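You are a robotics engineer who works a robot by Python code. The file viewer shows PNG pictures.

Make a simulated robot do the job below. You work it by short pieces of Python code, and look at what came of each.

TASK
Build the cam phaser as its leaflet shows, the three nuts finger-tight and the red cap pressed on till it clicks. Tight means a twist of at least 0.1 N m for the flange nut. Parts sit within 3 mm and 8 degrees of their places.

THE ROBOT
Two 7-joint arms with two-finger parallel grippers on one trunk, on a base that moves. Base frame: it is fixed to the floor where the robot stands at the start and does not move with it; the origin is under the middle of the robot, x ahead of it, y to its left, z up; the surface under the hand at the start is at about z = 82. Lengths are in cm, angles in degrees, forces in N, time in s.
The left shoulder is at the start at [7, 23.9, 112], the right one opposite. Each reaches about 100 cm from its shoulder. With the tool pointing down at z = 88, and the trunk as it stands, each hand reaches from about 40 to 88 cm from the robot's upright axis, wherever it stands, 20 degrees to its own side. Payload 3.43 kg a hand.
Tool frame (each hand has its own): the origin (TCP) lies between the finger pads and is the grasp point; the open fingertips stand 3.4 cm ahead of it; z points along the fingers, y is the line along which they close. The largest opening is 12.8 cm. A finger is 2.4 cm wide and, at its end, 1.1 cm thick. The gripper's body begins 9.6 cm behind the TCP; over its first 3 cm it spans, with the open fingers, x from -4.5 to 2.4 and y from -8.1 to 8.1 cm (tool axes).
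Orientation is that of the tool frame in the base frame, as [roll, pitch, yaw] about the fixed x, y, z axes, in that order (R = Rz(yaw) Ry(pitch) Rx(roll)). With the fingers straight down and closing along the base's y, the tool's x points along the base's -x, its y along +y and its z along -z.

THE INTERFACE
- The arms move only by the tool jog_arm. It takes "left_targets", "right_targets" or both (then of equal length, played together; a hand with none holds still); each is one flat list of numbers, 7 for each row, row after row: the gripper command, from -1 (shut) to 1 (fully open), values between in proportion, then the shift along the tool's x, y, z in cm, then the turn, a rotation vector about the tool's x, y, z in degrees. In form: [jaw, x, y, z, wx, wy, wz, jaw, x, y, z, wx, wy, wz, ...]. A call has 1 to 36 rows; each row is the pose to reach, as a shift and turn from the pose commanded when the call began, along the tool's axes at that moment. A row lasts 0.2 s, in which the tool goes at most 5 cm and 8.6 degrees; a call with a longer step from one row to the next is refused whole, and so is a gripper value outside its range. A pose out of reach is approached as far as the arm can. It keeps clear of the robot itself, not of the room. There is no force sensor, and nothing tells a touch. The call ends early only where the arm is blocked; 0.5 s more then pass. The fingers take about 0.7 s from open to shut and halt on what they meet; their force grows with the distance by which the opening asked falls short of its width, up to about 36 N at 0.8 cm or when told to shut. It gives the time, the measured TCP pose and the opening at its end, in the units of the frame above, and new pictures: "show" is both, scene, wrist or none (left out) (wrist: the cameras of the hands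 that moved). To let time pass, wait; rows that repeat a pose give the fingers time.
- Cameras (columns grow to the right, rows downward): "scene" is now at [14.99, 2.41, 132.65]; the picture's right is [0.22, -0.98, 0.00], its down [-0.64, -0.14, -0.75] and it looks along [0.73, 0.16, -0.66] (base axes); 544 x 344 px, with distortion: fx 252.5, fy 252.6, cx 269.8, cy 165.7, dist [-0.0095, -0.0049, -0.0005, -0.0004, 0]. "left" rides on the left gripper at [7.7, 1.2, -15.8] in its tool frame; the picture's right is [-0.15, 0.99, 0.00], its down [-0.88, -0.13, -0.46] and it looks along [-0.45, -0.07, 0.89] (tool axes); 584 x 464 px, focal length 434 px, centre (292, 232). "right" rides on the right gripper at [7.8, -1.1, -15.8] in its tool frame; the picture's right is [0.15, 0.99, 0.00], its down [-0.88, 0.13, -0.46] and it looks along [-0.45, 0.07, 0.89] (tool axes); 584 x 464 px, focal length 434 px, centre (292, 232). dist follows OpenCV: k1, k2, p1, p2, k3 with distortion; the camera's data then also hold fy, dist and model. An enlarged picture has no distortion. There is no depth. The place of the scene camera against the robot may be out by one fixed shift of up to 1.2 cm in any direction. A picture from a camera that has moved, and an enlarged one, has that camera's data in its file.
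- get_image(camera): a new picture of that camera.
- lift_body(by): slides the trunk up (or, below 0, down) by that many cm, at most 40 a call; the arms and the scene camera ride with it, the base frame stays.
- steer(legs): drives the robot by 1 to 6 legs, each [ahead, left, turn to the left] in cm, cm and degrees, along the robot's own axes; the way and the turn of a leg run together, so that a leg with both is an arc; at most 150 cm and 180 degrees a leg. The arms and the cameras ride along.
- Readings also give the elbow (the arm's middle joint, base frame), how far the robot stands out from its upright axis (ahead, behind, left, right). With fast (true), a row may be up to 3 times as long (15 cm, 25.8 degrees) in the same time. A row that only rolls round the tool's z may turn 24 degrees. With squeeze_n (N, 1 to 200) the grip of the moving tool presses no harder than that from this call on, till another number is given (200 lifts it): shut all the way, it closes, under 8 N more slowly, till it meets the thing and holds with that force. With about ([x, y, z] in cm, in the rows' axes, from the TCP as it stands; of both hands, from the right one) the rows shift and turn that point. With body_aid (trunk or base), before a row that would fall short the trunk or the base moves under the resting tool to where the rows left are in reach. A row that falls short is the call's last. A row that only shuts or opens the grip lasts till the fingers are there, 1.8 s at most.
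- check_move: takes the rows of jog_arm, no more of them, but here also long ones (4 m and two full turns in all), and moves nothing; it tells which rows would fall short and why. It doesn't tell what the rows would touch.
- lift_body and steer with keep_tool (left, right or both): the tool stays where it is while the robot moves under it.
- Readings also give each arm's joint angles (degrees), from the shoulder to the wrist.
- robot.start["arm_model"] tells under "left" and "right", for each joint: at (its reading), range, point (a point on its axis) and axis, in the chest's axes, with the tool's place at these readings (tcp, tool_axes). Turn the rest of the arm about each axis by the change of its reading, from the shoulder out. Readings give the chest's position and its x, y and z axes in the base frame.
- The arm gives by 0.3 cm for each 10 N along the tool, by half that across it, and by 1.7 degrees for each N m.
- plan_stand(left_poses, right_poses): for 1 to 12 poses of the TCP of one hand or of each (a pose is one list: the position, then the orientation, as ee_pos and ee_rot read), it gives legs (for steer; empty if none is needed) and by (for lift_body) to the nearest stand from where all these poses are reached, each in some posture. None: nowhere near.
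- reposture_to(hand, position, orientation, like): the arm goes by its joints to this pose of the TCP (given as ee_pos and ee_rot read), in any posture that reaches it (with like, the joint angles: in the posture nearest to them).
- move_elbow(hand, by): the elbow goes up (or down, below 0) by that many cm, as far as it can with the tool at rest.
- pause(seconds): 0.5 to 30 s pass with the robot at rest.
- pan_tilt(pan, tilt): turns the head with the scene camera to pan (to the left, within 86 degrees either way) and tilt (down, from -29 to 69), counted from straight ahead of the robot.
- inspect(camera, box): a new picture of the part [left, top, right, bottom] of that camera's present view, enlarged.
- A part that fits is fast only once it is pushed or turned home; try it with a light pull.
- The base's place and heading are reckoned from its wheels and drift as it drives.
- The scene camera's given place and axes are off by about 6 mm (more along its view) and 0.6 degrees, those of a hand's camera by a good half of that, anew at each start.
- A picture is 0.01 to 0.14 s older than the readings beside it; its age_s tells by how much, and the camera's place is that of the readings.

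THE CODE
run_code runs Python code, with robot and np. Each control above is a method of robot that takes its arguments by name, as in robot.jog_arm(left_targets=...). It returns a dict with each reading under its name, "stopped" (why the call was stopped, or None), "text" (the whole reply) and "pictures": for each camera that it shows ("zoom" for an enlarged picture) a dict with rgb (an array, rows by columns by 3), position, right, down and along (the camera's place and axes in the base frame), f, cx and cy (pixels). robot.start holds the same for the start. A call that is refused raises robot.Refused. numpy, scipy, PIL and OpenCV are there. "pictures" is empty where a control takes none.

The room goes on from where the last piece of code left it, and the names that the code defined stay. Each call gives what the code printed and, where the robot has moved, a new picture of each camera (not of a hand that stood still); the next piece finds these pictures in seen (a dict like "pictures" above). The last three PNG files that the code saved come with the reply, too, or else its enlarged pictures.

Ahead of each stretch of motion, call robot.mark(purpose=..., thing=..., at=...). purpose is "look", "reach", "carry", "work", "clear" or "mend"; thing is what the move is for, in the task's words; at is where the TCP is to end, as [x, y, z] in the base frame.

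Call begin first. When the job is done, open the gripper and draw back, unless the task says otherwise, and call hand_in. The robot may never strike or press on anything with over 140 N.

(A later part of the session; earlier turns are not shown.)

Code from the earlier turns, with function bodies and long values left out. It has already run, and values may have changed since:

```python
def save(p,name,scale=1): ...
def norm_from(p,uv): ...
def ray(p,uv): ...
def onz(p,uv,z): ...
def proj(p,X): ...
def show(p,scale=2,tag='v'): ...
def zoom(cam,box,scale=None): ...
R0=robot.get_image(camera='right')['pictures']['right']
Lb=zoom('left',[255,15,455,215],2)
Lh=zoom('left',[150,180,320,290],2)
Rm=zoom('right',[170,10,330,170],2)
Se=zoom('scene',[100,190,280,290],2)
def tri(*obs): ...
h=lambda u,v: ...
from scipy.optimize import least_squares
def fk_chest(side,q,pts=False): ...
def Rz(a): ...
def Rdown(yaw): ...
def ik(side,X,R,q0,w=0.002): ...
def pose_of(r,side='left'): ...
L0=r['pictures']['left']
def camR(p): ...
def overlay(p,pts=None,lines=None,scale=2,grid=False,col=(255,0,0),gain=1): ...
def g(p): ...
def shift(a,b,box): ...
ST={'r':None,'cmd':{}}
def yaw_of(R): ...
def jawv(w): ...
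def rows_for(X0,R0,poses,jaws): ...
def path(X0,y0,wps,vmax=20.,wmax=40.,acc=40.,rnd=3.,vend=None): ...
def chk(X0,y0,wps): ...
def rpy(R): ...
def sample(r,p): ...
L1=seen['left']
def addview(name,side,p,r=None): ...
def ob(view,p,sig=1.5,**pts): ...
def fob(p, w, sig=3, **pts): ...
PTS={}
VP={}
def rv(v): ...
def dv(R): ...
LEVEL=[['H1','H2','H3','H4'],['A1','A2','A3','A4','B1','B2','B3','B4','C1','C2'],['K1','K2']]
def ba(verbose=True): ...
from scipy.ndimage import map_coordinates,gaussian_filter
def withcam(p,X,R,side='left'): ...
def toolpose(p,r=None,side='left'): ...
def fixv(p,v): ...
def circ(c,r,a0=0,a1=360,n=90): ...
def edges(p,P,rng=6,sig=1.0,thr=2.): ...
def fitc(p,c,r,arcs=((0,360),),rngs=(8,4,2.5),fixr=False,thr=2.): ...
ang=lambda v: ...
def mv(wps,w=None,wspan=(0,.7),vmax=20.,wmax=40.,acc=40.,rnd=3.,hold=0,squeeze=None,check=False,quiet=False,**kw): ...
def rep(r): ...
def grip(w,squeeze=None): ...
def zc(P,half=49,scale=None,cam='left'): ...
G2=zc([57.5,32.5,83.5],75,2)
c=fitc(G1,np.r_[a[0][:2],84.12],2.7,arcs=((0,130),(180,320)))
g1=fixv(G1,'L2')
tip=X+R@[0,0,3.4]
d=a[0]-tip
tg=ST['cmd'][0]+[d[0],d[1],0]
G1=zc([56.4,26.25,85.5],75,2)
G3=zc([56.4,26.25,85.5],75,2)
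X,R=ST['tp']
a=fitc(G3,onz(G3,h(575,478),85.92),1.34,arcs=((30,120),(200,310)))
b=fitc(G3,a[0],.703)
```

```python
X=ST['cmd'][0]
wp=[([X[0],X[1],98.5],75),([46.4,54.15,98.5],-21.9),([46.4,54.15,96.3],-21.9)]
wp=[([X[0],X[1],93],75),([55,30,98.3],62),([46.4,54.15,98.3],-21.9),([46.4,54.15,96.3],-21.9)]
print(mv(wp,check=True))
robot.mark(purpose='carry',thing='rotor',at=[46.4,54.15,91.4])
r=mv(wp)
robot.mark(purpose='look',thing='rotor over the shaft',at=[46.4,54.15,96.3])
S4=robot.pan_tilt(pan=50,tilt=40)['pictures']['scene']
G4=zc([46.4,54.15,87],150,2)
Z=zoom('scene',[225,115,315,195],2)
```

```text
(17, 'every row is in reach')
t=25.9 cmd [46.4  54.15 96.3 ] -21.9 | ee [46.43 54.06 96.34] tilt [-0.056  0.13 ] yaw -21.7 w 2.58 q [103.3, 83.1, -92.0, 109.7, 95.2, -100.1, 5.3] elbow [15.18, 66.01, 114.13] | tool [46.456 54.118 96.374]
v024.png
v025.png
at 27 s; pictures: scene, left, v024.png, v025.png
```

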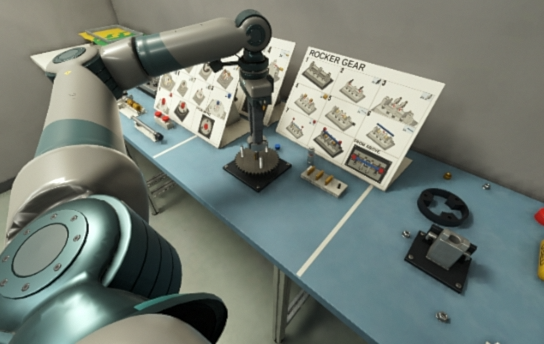

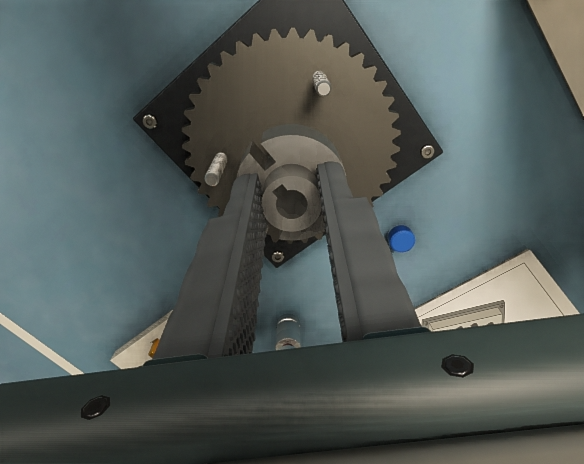

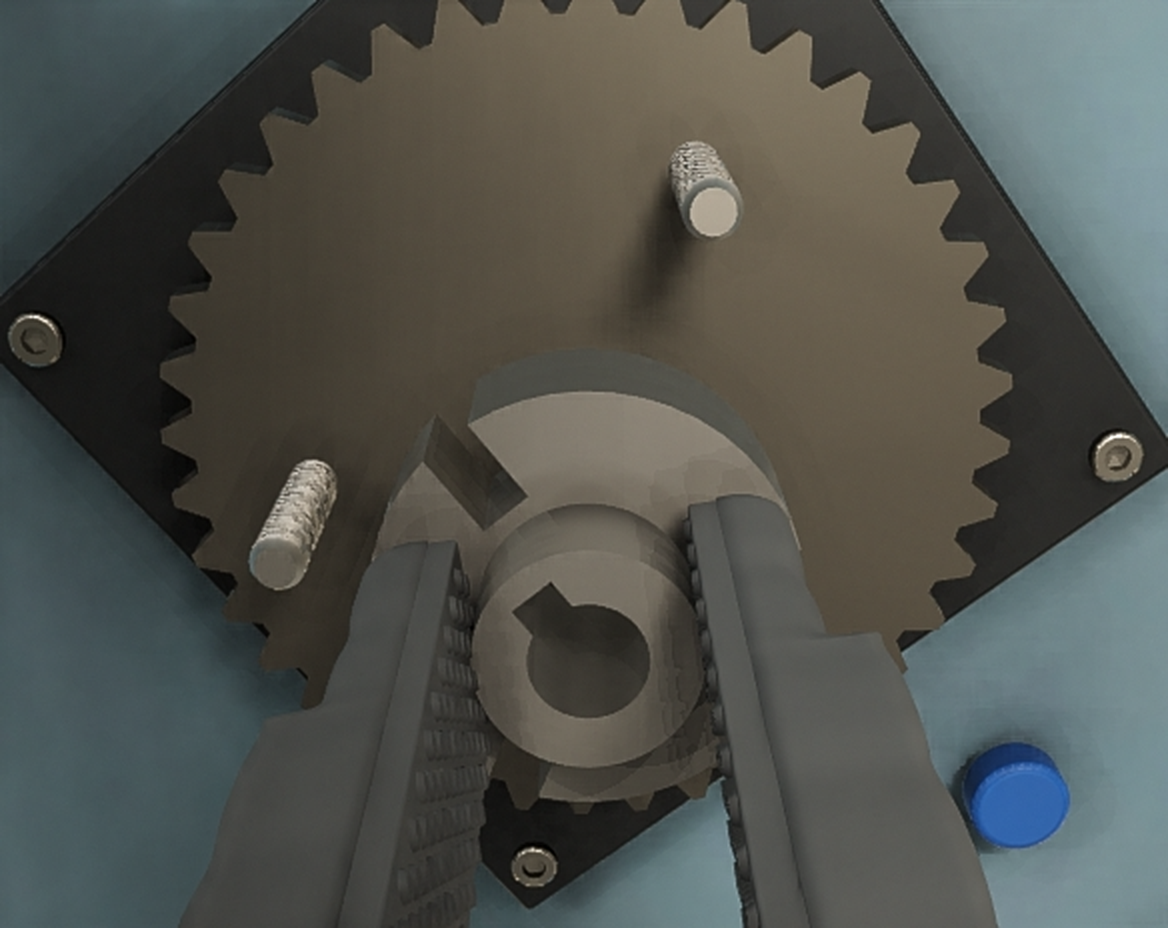

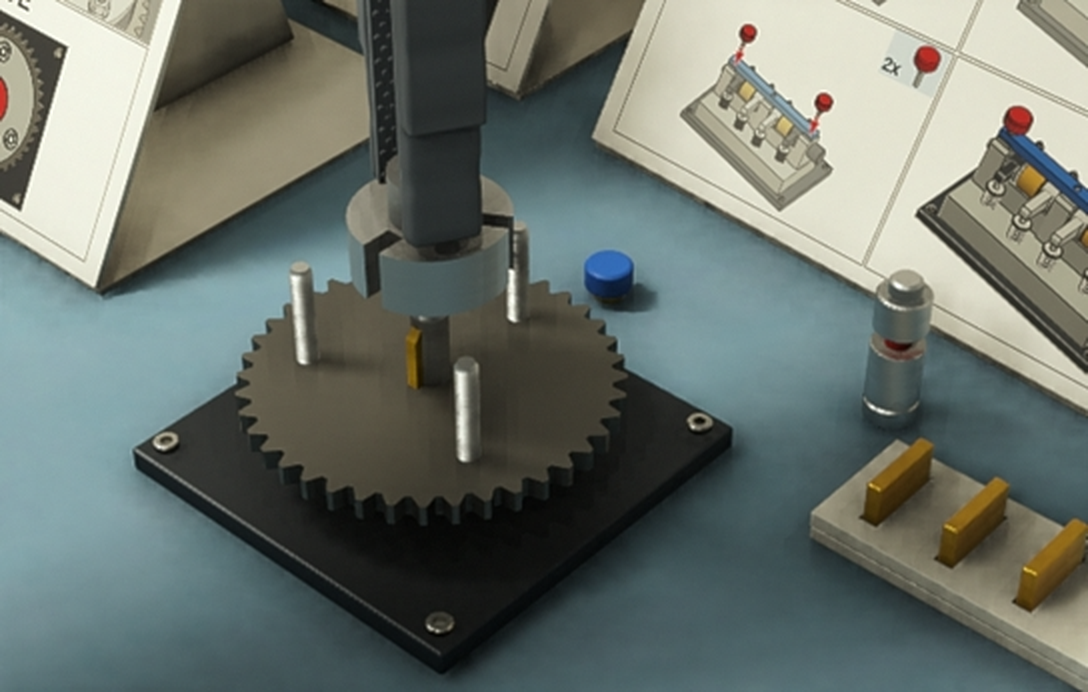

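```python
addview('L3','left',ST['p'],ST['r'])
ob('L0',Lb,scNR=(194,280),scFL=(917,681),sR=(394,514),sL=(791,394))
ob('L3',G4,scNR=(35,340),scFR=(534,866),scFL=(1117,457),sR=(279,567),sL=(713,212))
fob(G3,2.57,pm=(298,241),pp=(763,170))
LEVEL+= [['scNR','scFR','scFL'],['sR','sL']]
s=ba()
for k in('scNR','scFR','scFL','sR','sL','H1','A1'):print(k,PTS[k])
lb=fixv(Lb,'L0');g4=fixv(G4,'L3')
zs=PTS['sR'][2];Sx=onz(lb,[h(394,514),h(791,394),h(663,772)],zs);cen=Sx.mean(0);print(cen,np.linalg.norm(Sx-cen,axis=1),[ang(v) for v in Sx-cen],(PTS['scNR']+PTS['scFL'])/2)
for z in (88.5,88.8,89.1): print('shaft',onz(lb,h(608,551),z))
tp_=[(586,172),(639,172),(691,181),(270,491),(270,541),(911,490),(905,541),(546,816),(594,816)]
for z in (85.2,85.5,85.8):
    W=onz(lb,[h(*a) for a in tp_],z)-cen;print(z,np.linalg.norm(W[:,:2],axis=1),np.array([ang(v) for v in W]).round(1))
W=onz(lb,[h(612,199),h(291,517),h(889,514)],85.5)-cen;print(np.linalg.norm(W[:,:2],axis=1),np.array([ang(v) for v in W]).round(1))
```

```text
cal [-0.215 -0.046  0.184 -0.292 -0.099  0.391] sd [0.041 0.035 0.058 0.09  0.11  0.052] finger [-0.028  0.037 -0.006] cost 64 113
big [] finger res [-0.3  0.3  1.1 -0.5 -0.3  0.2  0.8  0.4 -0.9 -0.3 -0.3 -0.1  0.  -0.3 -0.2  0.3]
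L0 [ 0.012 -0.046  0.047 -0.021  0.01  -0.002]
R0 [-0.002  0.001 -0.002 -0.004 -0.009 -0.003]
L1 [-0.019  0.035 -0.021  0.003  0.006 -0.006]
L2 [-0.008  0.04  -0.012 -0.015 -0.034 -0.002]
L3 [-0.04  -0.052 -0.041 -0.026  0.035 -0.018]
scNR [40.793 46.666 83.192]
scFR [53.867 48.57  83.191]
scFL [51.994 61.648 83.191]
sR [44.779 50.102 89.626]
sL [43.681 57.624 89.627]
H1 [55.339 30.532 83.157]
A1 [53.382 22.208 84.148]
[46.398 54.172 89.626] [4.393 4.4   4.389] [np.float64(-111.83302272735136), np.float64(128.0554877635336), np.float64(8.042179292427443)] [46.394 54.157 83.192]
shaft [46.403 54.189 88.5  ]
shaft [46.32  54.153 88.8  ]
shaft [46.237 54.117 89.1  ]
85.2 [6.671 6.686 6.701 6.682 6.703 6.858 6.896 6.925 6.945] [ 174.9  166.   156.9 -102.4  -93.4   85.    76.   -12.3   -3.3]
85.5 [6.697 6.705 6.711 6.685 6.694 6.77  6.797 6.809 6.821] [ 175.2  166.4  157.5 -103.   -94.    85.6   76.5  -12.7   -3.6]
85.8 [6.724 6.725 6.723 6.688 6.686 6.684 6.699 6.693 6.698] [ 175.6  166.8  158.  -103.6  -94.6   86.2   77.1  -13.1   -3.9]
[6.19  6.227 6.358] [170.5 -98.3  81.4]
at 27 s; pictures: none, as the robot has not moved
```

```python
TEETH=dict(ph=4.85-8.1,a1=3.4,a2=1.1)
def teeth_pts(c,th,T=TEETH,sc=1.):
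    k=np.arange(40)*9+th+T['ph'];out=[]
    for s in(-1,1):
        a=np.radians(k+s*T['a1']);b=np.radians(k+s*T['a2'])
        A=6.25*np.stack([np.cos(a),np.sin(a),0*a],1);B=6.65*np.stack([np.cos(b),np.sin(b),0*b],1)
        out.append(A[:,None]+(B-A)[:,None]*np.linspace(.15,.85,4)[None,:,None])
    return np.concatenate(out)*sc+c   # 80 x 4 x 3
def seg_edges(p,S,rng,thr=3.,sig=0.8):
    im=gaussian_filter(p['rgb'].astype(float),(sig,sig,0));n_,m_=S.shape[:2]
    uv=proj(p,S.reshape(-1,3)).reshape(n_,m_,2);t=np.gradient(uv,axis=1)
    n=np.stack([t[...,1],-t[...,0]],-1);n/=np.linalg.norm(n,axis=-1,keepdims=True);uv=uv.reshape(-1,2);n=n.reshape(-1,2)
    s=np.arange(-rng-.5,rng+.51,.25);q=uv[:,None]+n[:,None]*s[None,:,None]
    prof=np.stack([map_coordinates(im[...,k],[q[...,1]-.5,q[...,0]-.5],order=1,mode='nearest') for k in range(3)],-1)
    gr=gaussian_filter(np.linalg.norm(prof[:,4:]-prof[:,:-4],axis=-1),(0,1.5));j=gr.argmax(1);m=gr.max(1)
    ok=(m>thr)&(j>0)&(j<gr.shape[1]-1)&(uv[:,0]>3)&(uv[:,1]>3)&(uv[:,0]<im.shape[1]-3)&(uv[:,1]<im.shape[0]-3)
    return ok,(uv+n*s[j+2][:,None]),n
def fitmodel(ps_,model,x0,sd,rngs=(5,3,2),thr=3.,fs=.4,masks=None):
    """model(x)-> segments (n,m,3); ps_: list of pictures; sd: prior sd"""
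    x=np.array(x0,float);x0=x.copy();sd=np.array(sd,float)
    for rng in rngs:
        E=[list(seg_edges(p,model(x),rng,thr)) for p in ps_]
        if masks:
            for e,p in zip(E,ps_): e[0]=e[0]&masks(p,model(x).reshape(-1,3))
        def f(x):
            P=model(x).reshape(-1,3)
            return np.concatenate([((proj(p,P)-e)*n).sum(1)[ok] for p,(ok,e,n) in zip(ps_,E)])
        def ff(x):
            r=f(x);return np.r_[np.sign(r)*np.sqrt(np.log1p((r/fs)**2))*.7,(x-x0)/sd]
        x=least_squares(ff,x,x_scale=np.minimum(sd,1),diff_step=None).x
    r=f(x);return x,(int((abs(r)<.7).sum()),len(r),round(float(np.median(abs(r))),2))
m=lambda x:teeth_pts(x[:3],8.1,dict(ph=x[3],a1=x[4],a2=x[5]),x[6])
x,q=fitmodel([lb,g4],m,[46.4,54.17,85.8,-3.25,3.4,1.1,1],[1,1,1,5,5,5,.1]);print(x,q)
TEETH=dict(ph=x[3],a1=x[4],a2=x[5]);TSC=x[6];PH=dict(c=x[:3].copy(),th=8.1)
def findbase(pl,rngs=(8,4,2),zsd=.3):
    x,q=fitmodel(pl,lambda x:teeth_pts(x[:3],x[3],TEETH,TSC),np.r_[PH['c'],PH['th']],[1,1,zsd,3],rngs);return x,q
print(findbase([lb]),findbase([g4]))
G5=zc([46.4,54.15,93],75)
g5=fixv(G5,'L3');X,R=VP['L3']
top=X+R@[-.02,.014,2.0]
b=fitc(g5,top,.70);print('held',b,R.T@(b[0]-X),'tool',X,R[:,2],yaw_of(R))
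overlay(g4,None,list(teeth_pts(PH['c'],8.1,TEETH,TSC))+[circ(b[0],.7),circ(b[0]+R[:,2]*1.8,2.7),circ(b[0]+R[:,2]*3.8,2.7)])
sA=onz(g4,[h(468,422),h(424,462),h(527,496),h(486,530)],b[0][2]-1.8);print('slot dir',ang(sA[:2].mean(0)-b[0]),ang(sA[:2].mean(0)-sA[2:].mean(0)))
# shaft and key sizes
print(np.linalg.norm(np.diff(onz(lb,[h(573,549),h(639,549)],88.2),axis=0)),np.linalg.norm(np.diff(onz(lb,[h(581,497),h(601,492)],88),axis=0)),np.linalg.norm(np.diff(onz(g4,[h(682,208),h(742,208)],89.5),axis=0)))
```

```text
[46.389 54.168 85.804 -3.406  3.305  1.203  1.   ] (537, 559, 0.01)
(array([46.389, 54.169, 85.791,  8.095]), (315, 317, 0.01)) (array([46.389, 54.169, 85.813,  8.104]), (226, 243, 0.01))
held (array([46.461, 54.113, 94.359]), np.float64(0.7009494884598633), 0.00015507450966500969, 106) [-0.031  0.014  2.   ] tool [46.427 54.105 96.359] [ 0.     0.003 -1.   ] -21.662615556861983
slot dir -171.24213082420454 -172.00547525361222
1.3109185562628238 0.3998295785677781 0.7668914314547715
at 27 s; pictures: v026.png
```

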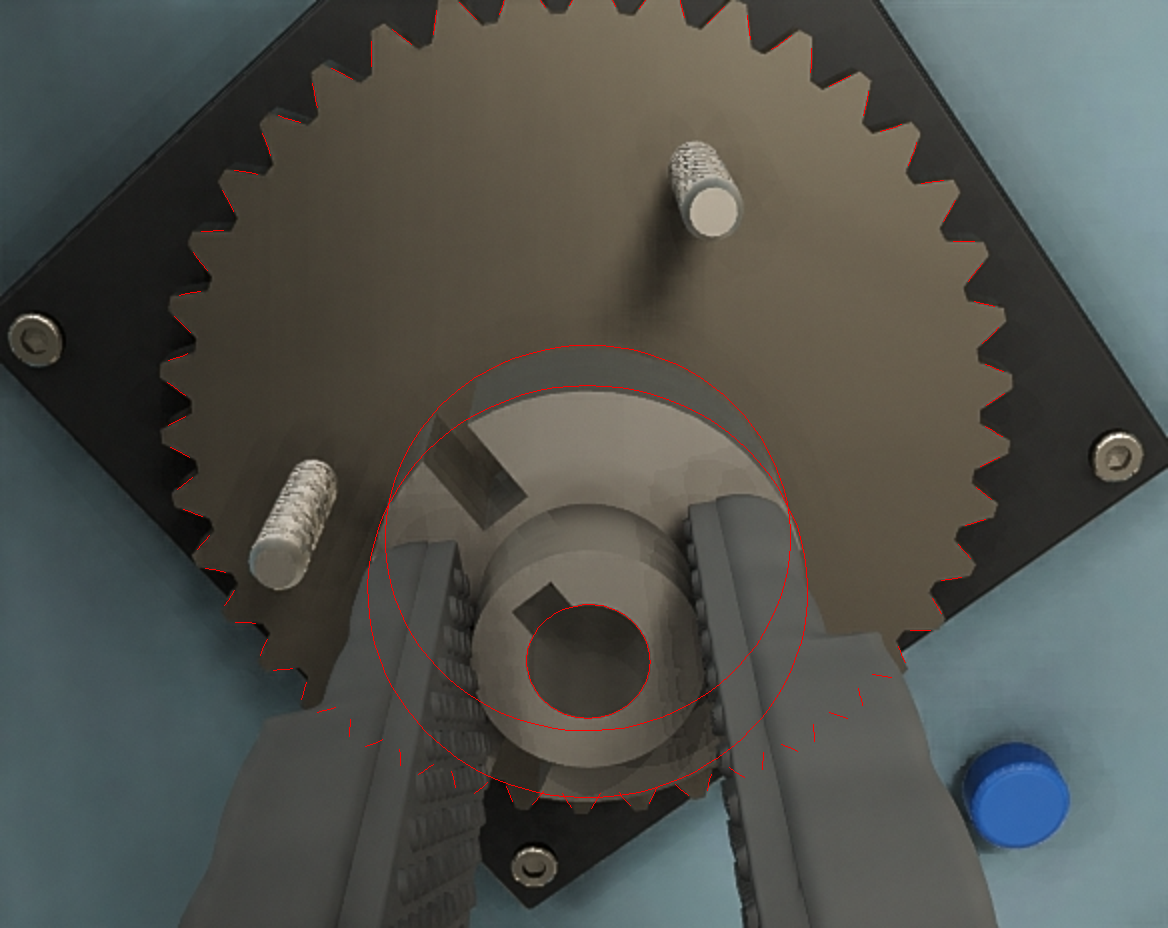

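```python
X,R=VP['L3'];bot=X+R@[-.06,.014,5.77];d=PH['c']-bot;print(d)
c0=ST['cmd'][0].copy();seat=c0+d
robot.mark(purpose='carry',thing='rotor',at=list(map(float,seat)))
r=mv([(seat+[0,0,3.3],-22.1),(seat+[0,0,1.6],-22.1,3)],vmax=6,rnd=.5)
G4=zc([46.4,54.15,87],160,2)
x,q=findbase([G4]);X,R=ST['tp'];print(x,q,'rotor bottom rel',X+R@[-.06,.014,5.77]-x[:3])
```

```text
[-0.101  0.053 -4.785]
t=28.6 cmd [46.299 54.203 93.115] -22.1 | ee [46.25 54.2  93.2 ] tilt [-0.13  -0.055] yaw -22.2 w 2.58 q [100.0, 84.0, -93.3, 110.4, 93.3, -95.9, 4.3] elbow [14.48, 66.4, 113.2] | tool [46.303 54.286 93.193]
v027.png
[46.389 54.179 85.793  8.1  ] (212, 222, 0.01) rotor bottom rel [-0.027  0.1    1.63 ]
at 29 s; pictures: scene, left, v027.png
```

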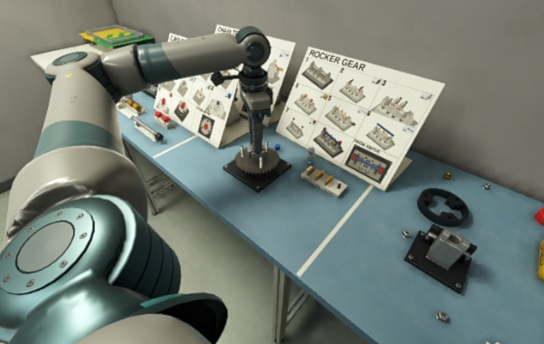

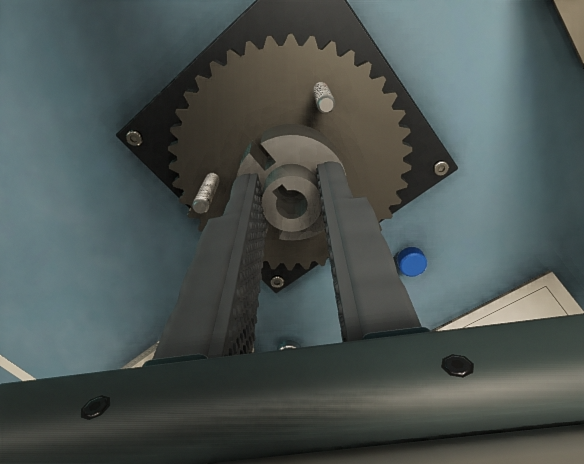

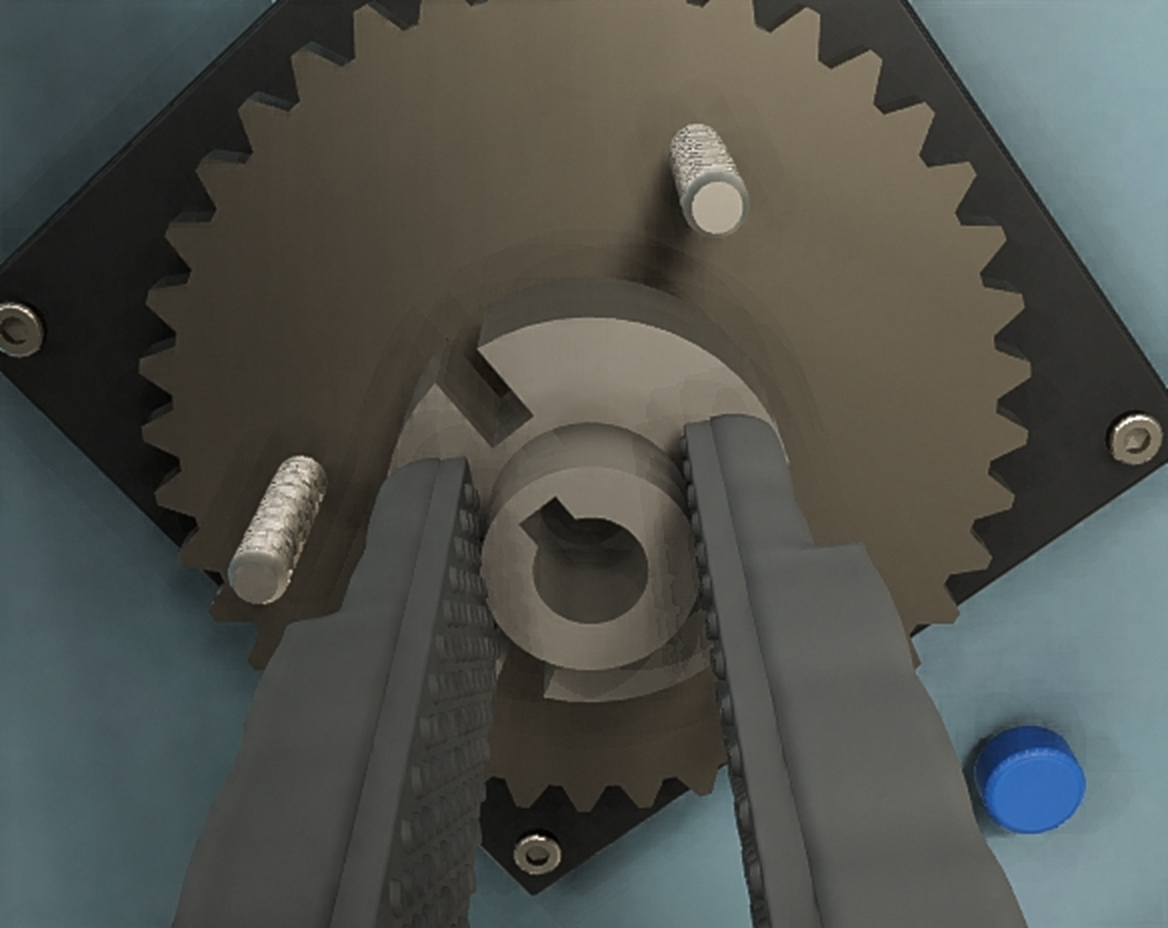

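```python
for dd in ([.1,0,0,0],[0,-.1,.1,.5]):
    print(fitmodel([G4],lambda x:teeth_pts(x[:3],x[3],TEETH,TSC),np.r_[PH['c'],PH['th']]+dd,[1,1,.3,3],(8,4,2)))
r=mv([(seat+[0,-.04,-.15],-22.1)],vmax=4)
G4=zc([46.4,54.15,87],160)
x,q=findbase([G4]);X,R=ST['tp'];print(x,q,'rotor bottom rel',X+R@[-.06,.014,5.77]-x[:3])
Z=zoom('scene',[225,135,315,195],2)
```

```text
(array([46.389, 54.179, 85.793,  8.099]), (212, 222, 0.01))
(array([46.389, 54.179, 85.792,  8.099]), (212, 222, 0.01))
t=29.6 cmd [46.299 54.163 91.365] -22.1 | ee [46.28 54.19 91.86] tilt [-0.185  0.076] yaw -22.2 w 2.58 q [98.4, 84.0, -93.8, 110.5, 92.2, -94.0, 4.4] elbow [14.6, 66.13, 113.52] | tool [46.278 54.213 91.808]
[46.317 54.164 85.814  8.183] (201, 210, 0.03) rotor bottom rel [0.022 0.064 0.223]
v028.png
at 30 s; pictures: scene, left, v028.png
```

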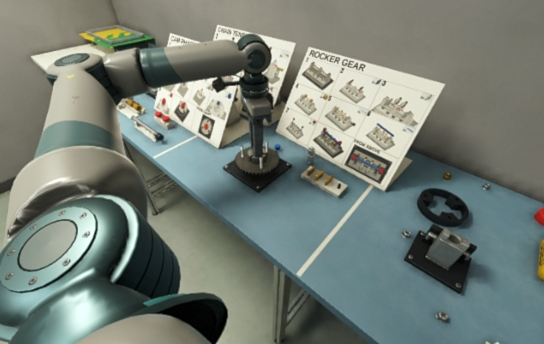

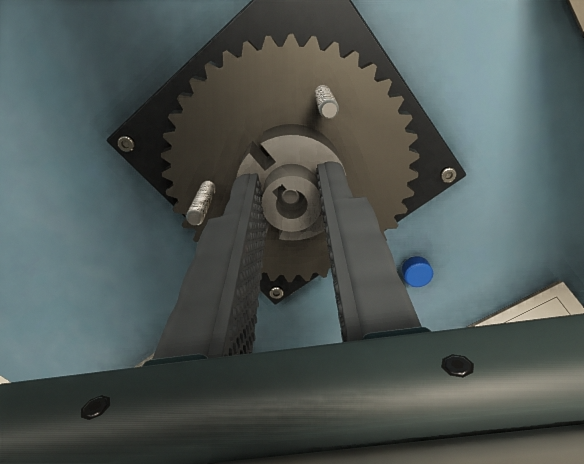

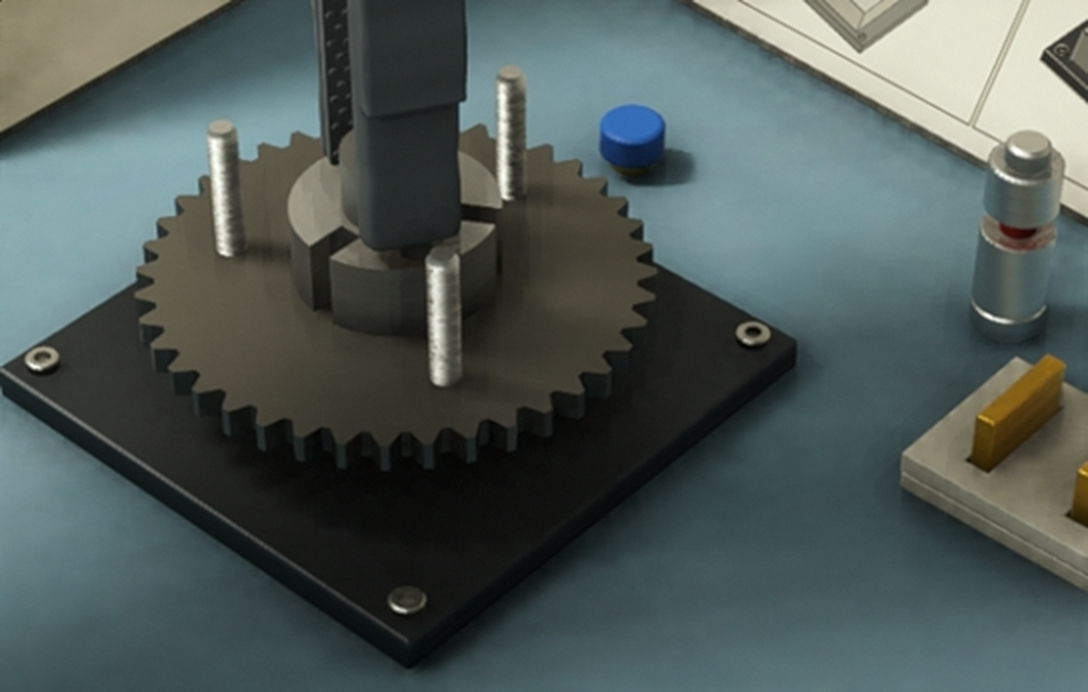

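```python
r0=fixv(R0,'R0');print('leaflet corner',onz(r0,(375,221),82),'stand corner',onz(r0,(355,332),82),'other end',onz(fixv(L0,'L0'),(457,248),82))
print('tensioner top',tri((fixv(Rm,'R0'),h(513,816)),(Se,h(353,193))),'plunger',tri((fixv(Lh,'L0'),h(966,720)),(fixv(L1,'L1'),(302,345))))
robot.mark(purpose='clear',thing='rotor',at=[46.3,54.2,97])
r=grip(3.8)
X=ST['cmd'][0]
robot.mark(purpose='reach',thing='housing',at=[72.6,10.9,85.9])
wp=[([X[0],X[1],98],-22.1,12),([60,14,99],-12),([72.6,10.9,97],-10),([72.6,10.9,89.0],-10,12)]
print(mv(wp,w=12.8,wspan=(.3,.8),check=True,rnd=6))
```

```text
leaflet corner [67.11  24.036 82.   ] stand corner [86.412 25.325 82.   ] other end [63.934 65.444 82.   ]
tensioner top (array([57.092,  5.278, 91.391]), [0.11, 0.11]) plunger (array([60.489, 45.537, 87.92 ]), [0.06, 0.06])
t=30.4 cmd [46.299 54.163 91.365] -22.1 | ee [46.26 54.33 91.31] tilt [-0.185  0.076] yaw -22.2 w 3.79 q [98.1, 84.1, -94.0, 110.7, 92.0, -93.5, 4.4] elbow [14.51, 66.21, 112.75] | tool [46.29  54.296 91.34 ]
(21, 'every row is in reach')
at 30 s; pictures: scene, left
```

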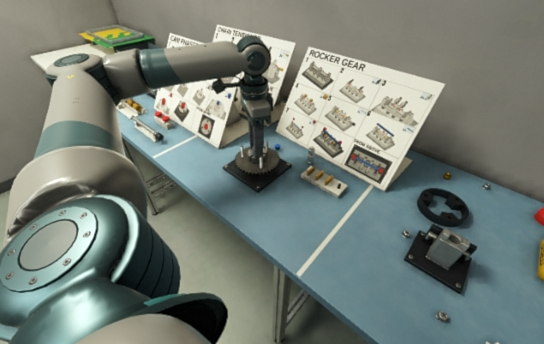

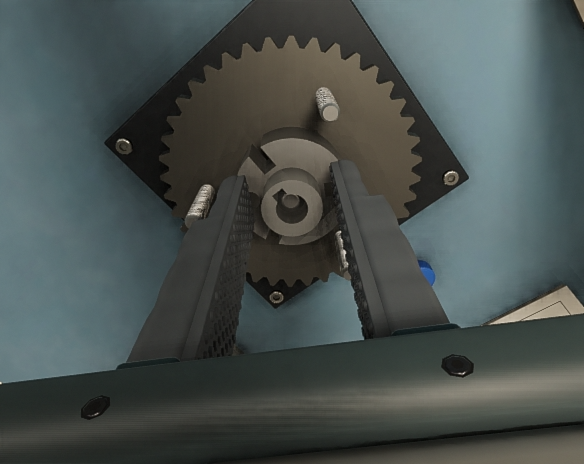

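```python
G6=zc([46.4,54.15,87],160);G7=zc([46.4,54.15,88.5],70)
print(findbase([G6]))
r=mv(wp,w=12.8,wspan=(.3,.8),rnd=6,vmax=24)
H1=zc([72.6,10.9,84.15],135)
overlay(H1,None,[circ([72.63,10.93,84.15],5.5)],gain=1.8)
```

```text
(array([46.361, 54.232, 85.761,  8.096]), (195, 204, 0.04))
t=35.1 cmd [72.6 10.9 89. ] -10.0 | ee [72.68 10.77 89.15] tilt [-0.197  0.034] yaw -9.8 w 12.8 q [94.1, 19.0, -96.9, 69.9, 95.6, -86.1, 40.7] elbow [48.33, 34.87, 115.03] | tool [72.689 10.771 89.154]
at 35 s; pictures: scene, left, v029.png
```

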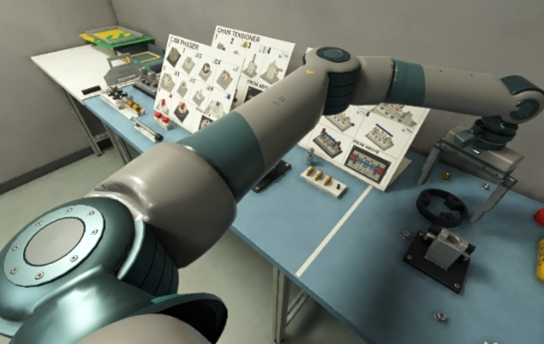

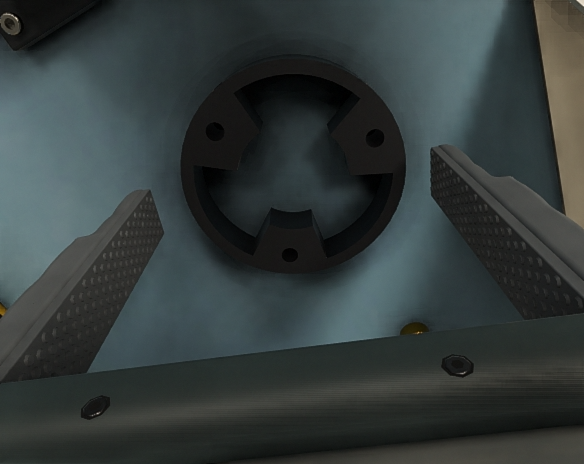

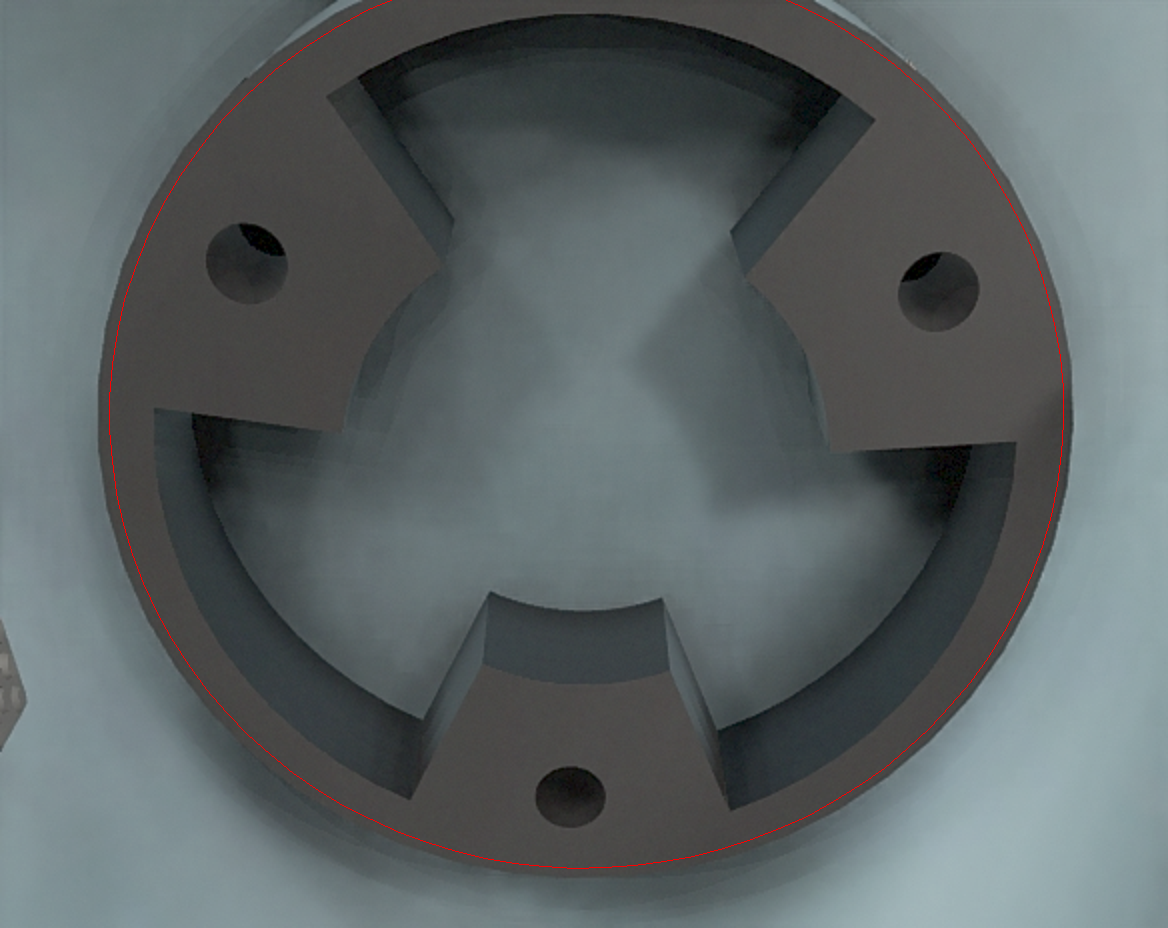

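```python
def holes(c,th,rh,rp=4.4,n=36):
    return np.stack([circ(np.array(c)+rp*np.array([np.cos(np.radians(th+k)),np.sin(np.radians(th+k)),0]),rh,n=n) for k in(0,120,240)])
H2=zc([72.0,10.9,84.15],150)
def hous(x): return np.concatenate([holes(x[:3],x[3],x[4]),np.stack([circ(x[:3],x[5],a,a+60,36) for a in(-100,-30,40)])])
x,q=fitmodel([H1,H2],hous,[72.63,10.93,84.15,-20.9,.46,5.6],[1,1,.5,5,.2,.3],(7,4,2),thr=1.);print(x,q);HO=x
print('inner',fitc(H2,x[:3],4.98,arcs=((10,70),(130,190),(250,310)),thr=1),fitc(H2,x[:3],2.8,arcs=((-38,-4),(82,116),(202,236)),thr=1))
X,R=ST['tp'];tip=X+R@[0,0,3.4];d=x[:3]-tip;print(d)
tg=ST['cmd'][0]+d+[0,0,-1.7];print(tg)
robot.mark(purpose='reach',thing='housing',at=list(map(float,tg)))
r=mv([(tg,-10)],vmax=8)
r=grip(0)
H3=zc([72.0,10.9,84.15],165)
x,q=fitmodel([H3],hous,HO,[1,1,.5,5,.01,.01],(7,4,2),thr=1.);X,R=ST['tp'];print(x,q,R.T@(x[:3]-X),x[3]-yaw_of(R))
overlay(H3,None,list(hous(x)),gain=1.8)
```

```text
[ 72.601  10.922  84.281 -21.078   0.445   5.589] (417, 424, 0.01)
inner (array([72.601, 10.922, 84.281]), np.float64(4.9518052201471345), 0.0006106705009329971, 60) (array([72.599, 10.92 , 84.281]), np.float64(2.80651831051591), 0.005654743509611926, 30)
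[-0.083  0.143 -1.473]
[72.517 11.043 85.827]
t=36.0 cmd [72.517 11.043 85.827] -10.0 | ee [72.63 11.09 85.93] tilt [-0.296  0.051] yaw -9.8 w 12.8 q [91.5, 19.3, -97.3, 70.3, 93.7, -84.1, 40.9] elbow [48.46, 35.1, 113.2] | tool [72.636 11.089 85.902]
t=37.2 cmd [72.517 11.043 85.827] -10.0 | ee [72.61 11.1  85.94] tilt [-0.214 -0.064] yaw -9.9 w 11.12 q [91.4, 19.4, -97.2, 70.4, 93.6, -84.0, 40.8] elbow [48.46, 35.1, 113.2] | tool [72.621 11.106 85.912]
[ 72.72   11.087  84.26  -21.287   0.445   5.588] (210, 212, 0.02) [-0.103  0.     1.652] -11.328524626741618
at 37 s; pictures: scene, left, v030.png
```

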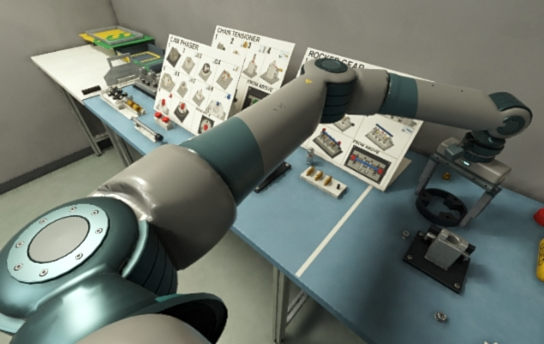

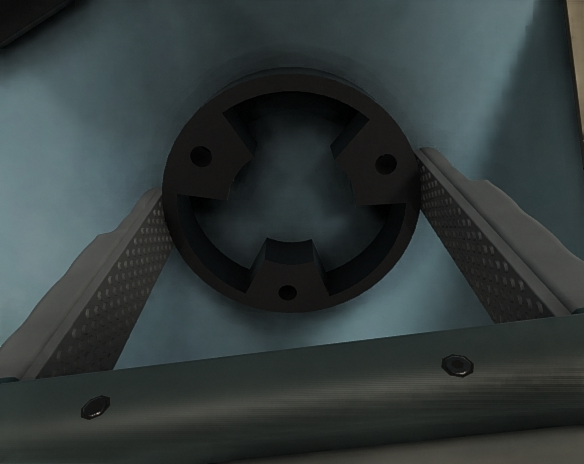

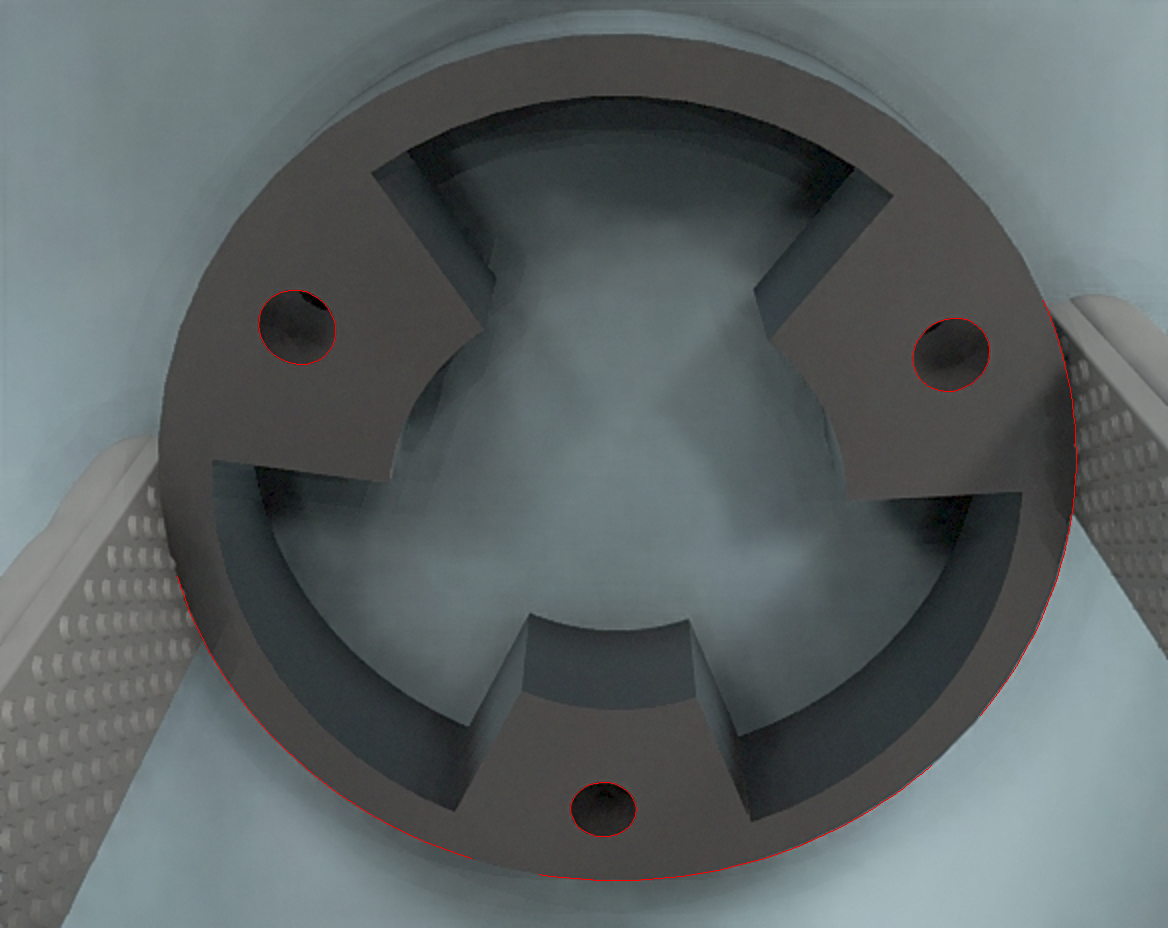

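```python
HT=R.T@(x[:3]-X);HA=x[3]-yaw_of(R);HO=x
yw=8.1-HA;tg=np.array([46.37,54.2,89.63+.6+2.25])-Rdown(yw)@HT;print(tg,yw)
X=ST['cmd'][0]
robot.mark(purpose='carry',thing='housing',at=[float(tg[0]),float(tg[1]),89.7])
r=mv([([X[0],X[1],98],-10,14),([58,20,99],0),([tg[0],tg[1],98],yw),(tg,yw,10)],rnd=6,vmax=22)
def inspect_h():
    global Z1,Z2
    X,R=ST['tp'];c=X+R@HT
    Z1=zc(c+R@[1.0,0,0],190);Z2=zc(PH['c']+R@[4,0,0],130)
    x,q=fitmodel([Z1],hous,np.r_[c,yaw_of(R)+HA,HO[4:]],[1,1,.5,5,.001,.001],(7,4,2),thr=1.)
    b,q2=findbase([Z1,Z2]);print('held',x[:4],q,'tool',R.T@(x[:3]-X),'base',b,q2,'rel',x[:3]+R[:,2]*2.25-b[:3],x[3]-b[3])
    return x,b
x,b=inspect_h()
overlay(Z1,None,list(hous(x))+list(teeth_pts(b[:3],b[3],TEETH,TSC))+[(l,(0,255,0)) for l in holes(b[:3]+[0,0,3.83],b[3],.3)],gain=1.6)
Z=zoom('scene',[225,125,315,195],2)
```

```text
[46.273 54.166 94.132] 19.42852462674162
t=41.6 cmd [46.273 54.166 94.132] 19.4 | ee [46.08 54.29 94.02] tilt [-0.  0.] yaw 19.5 w 11.12 q [102.7, 84.1, -95.1, 110.6, 93.7, -96.4, 46.1] elbow [14.33, 66.39, 113.93] | tool [46.155 54.296 94.061]
held [46.253 54.336 92.416  8.132] (203, 208, 0.01) tool [-0.103  0.002  1.645] base [46.302 54.124 85.753  8.063] (334, 349, 0.03) rel [-0.046  0.216  4.413] 0.06886871759393642
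v032.png
at 42 s; pictures: scene, left, v031.png, v032.png
```

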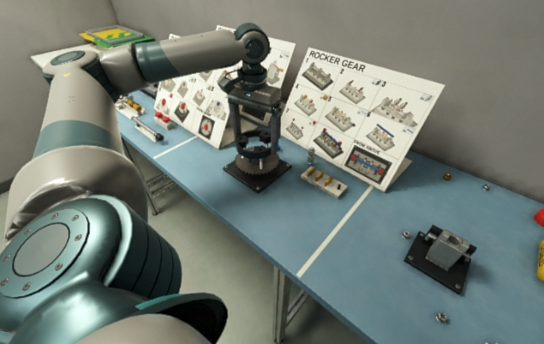

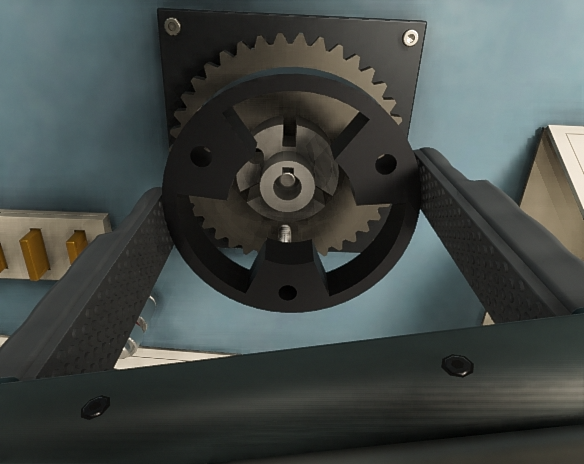

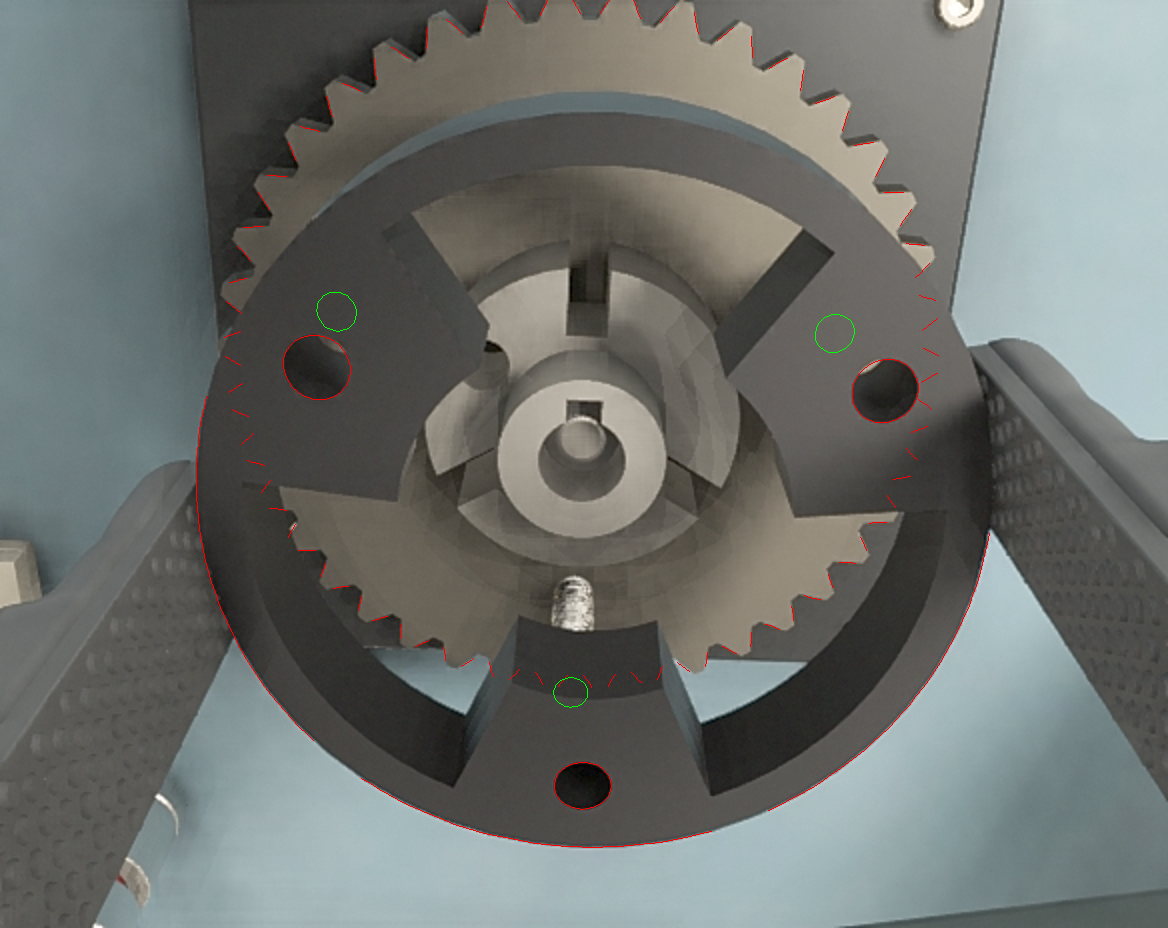

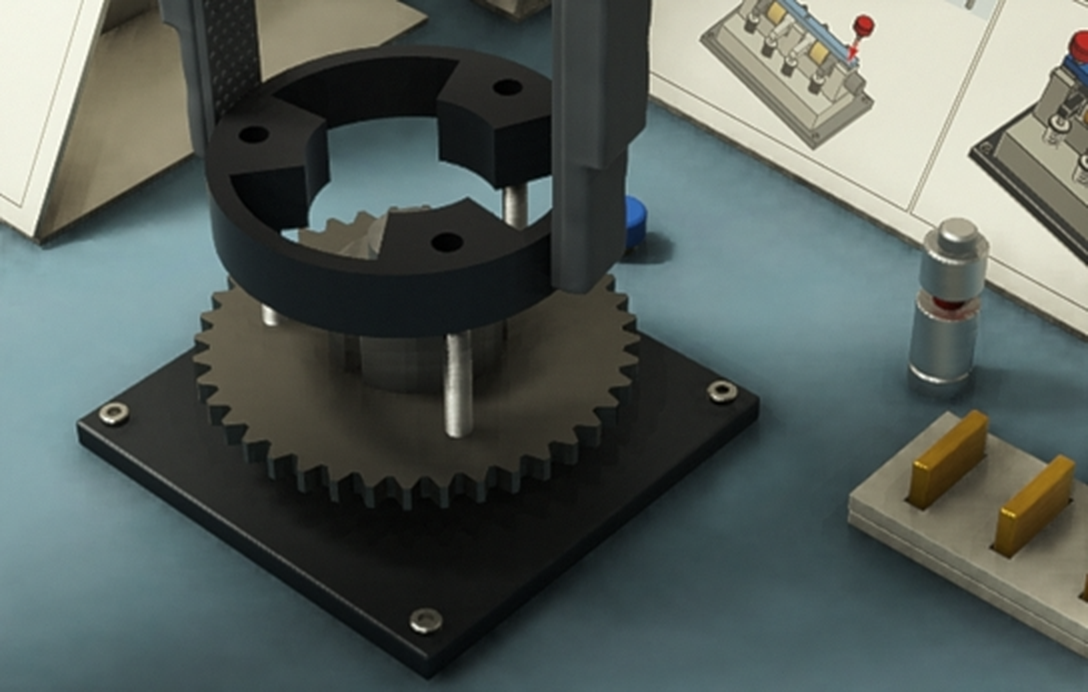

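```python
X,R=ST['tp'];rel=x[:3]+R[:,2]*2.25-b[:3]
r=mv([(ST['cmd'][0]-[rel[0],rel[1],.38],ST['cmd'][1]-.05)],vmax=3)
x,b=inspect_h()
```

```text
t=42.9 cmd [46.32  53.949 93.752] 19.4 | ee [46.34 53.83 93.63] tilt [-0.094 -0.033] yaw 19.5 w 11.12 q [102.2, 83.9, -95.2, 110.9, 93.5, -95.9, 46.6] elbow [14.47, 66.33, 113.76] | tool [46.311 53.902 93.717]
held [46.408 53.948 92.073  8.067] (203, 209, 0.03) tool [-0.103  0.005  1.644] base [46.37  54.105 85.802  8.072] (344, 362, 0.01) rel [ 0.039 -0.149  4.021] -0.00496876248625
at 43 s; pictures: scene, left, 098_zoom.png, 099_zoom.png
```

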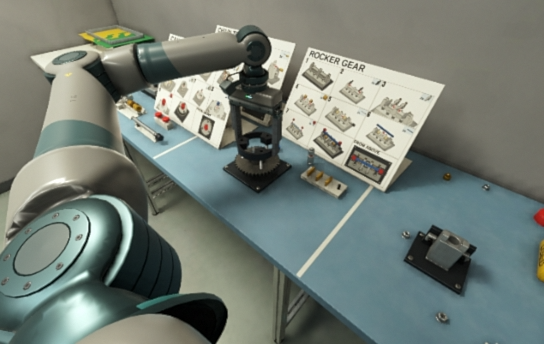

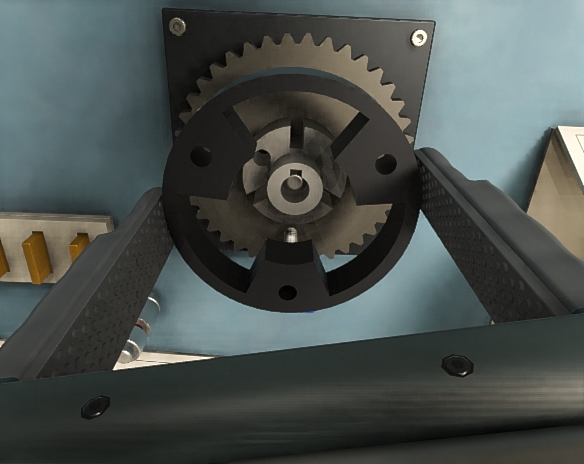

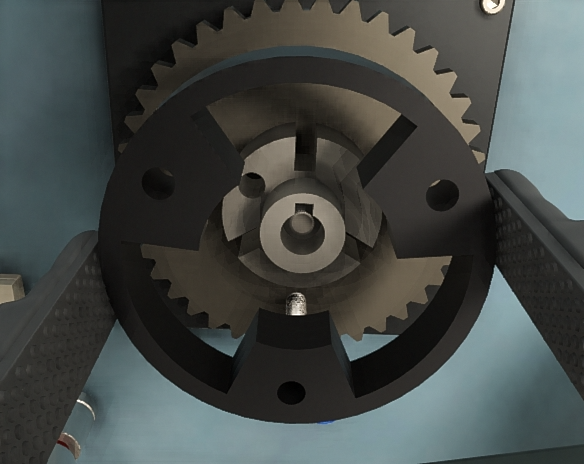

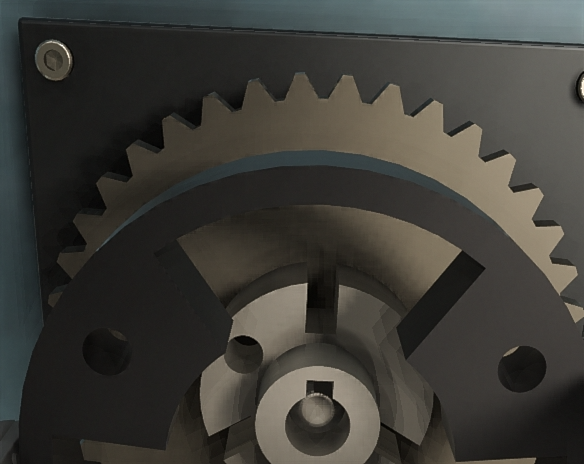

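```python
X,R=ST['tp'];rel=x[:3]+R[:,2]*2.25-b[:3];c0=ST['cmd'][0].copy();yw=ST['cmd'][1]
seat=c0-rel
r=mv([(seat+[0,0,3.97],yw,.5),(seat+[0,0,3.7],yw,.8),(seat+[0,0,3.1],yw,2)],vmax=2,rnd=.05)
x,b=inspect_h()
```

```text
t=44.3 cmd [46.281 54.099 92.83 ] 19.4 | ee [46.21 54.02 93.07] tilt [-0.094 -0.033] yaw 19.5 w 11.12 q [101.4, 84.1, -95.5, 111.0, 93.0, -94.9, 46.4] elbow [14.7, 66.44, 113.41] | tool [46.253 54.09  93.024]
held [46.351 54.131 91.378  8.145] (208, 214, 0.01) tool [-0.104  0.003  1.646] base [46.337 54.185 85.858  8.158] (324, 336, 0.01) rel [ 0.015 -0.049  3.27 ] -0.0138779490984966
at 44 s; pictures: scene, left, 102_zoom.png, 103_zoom.png
```

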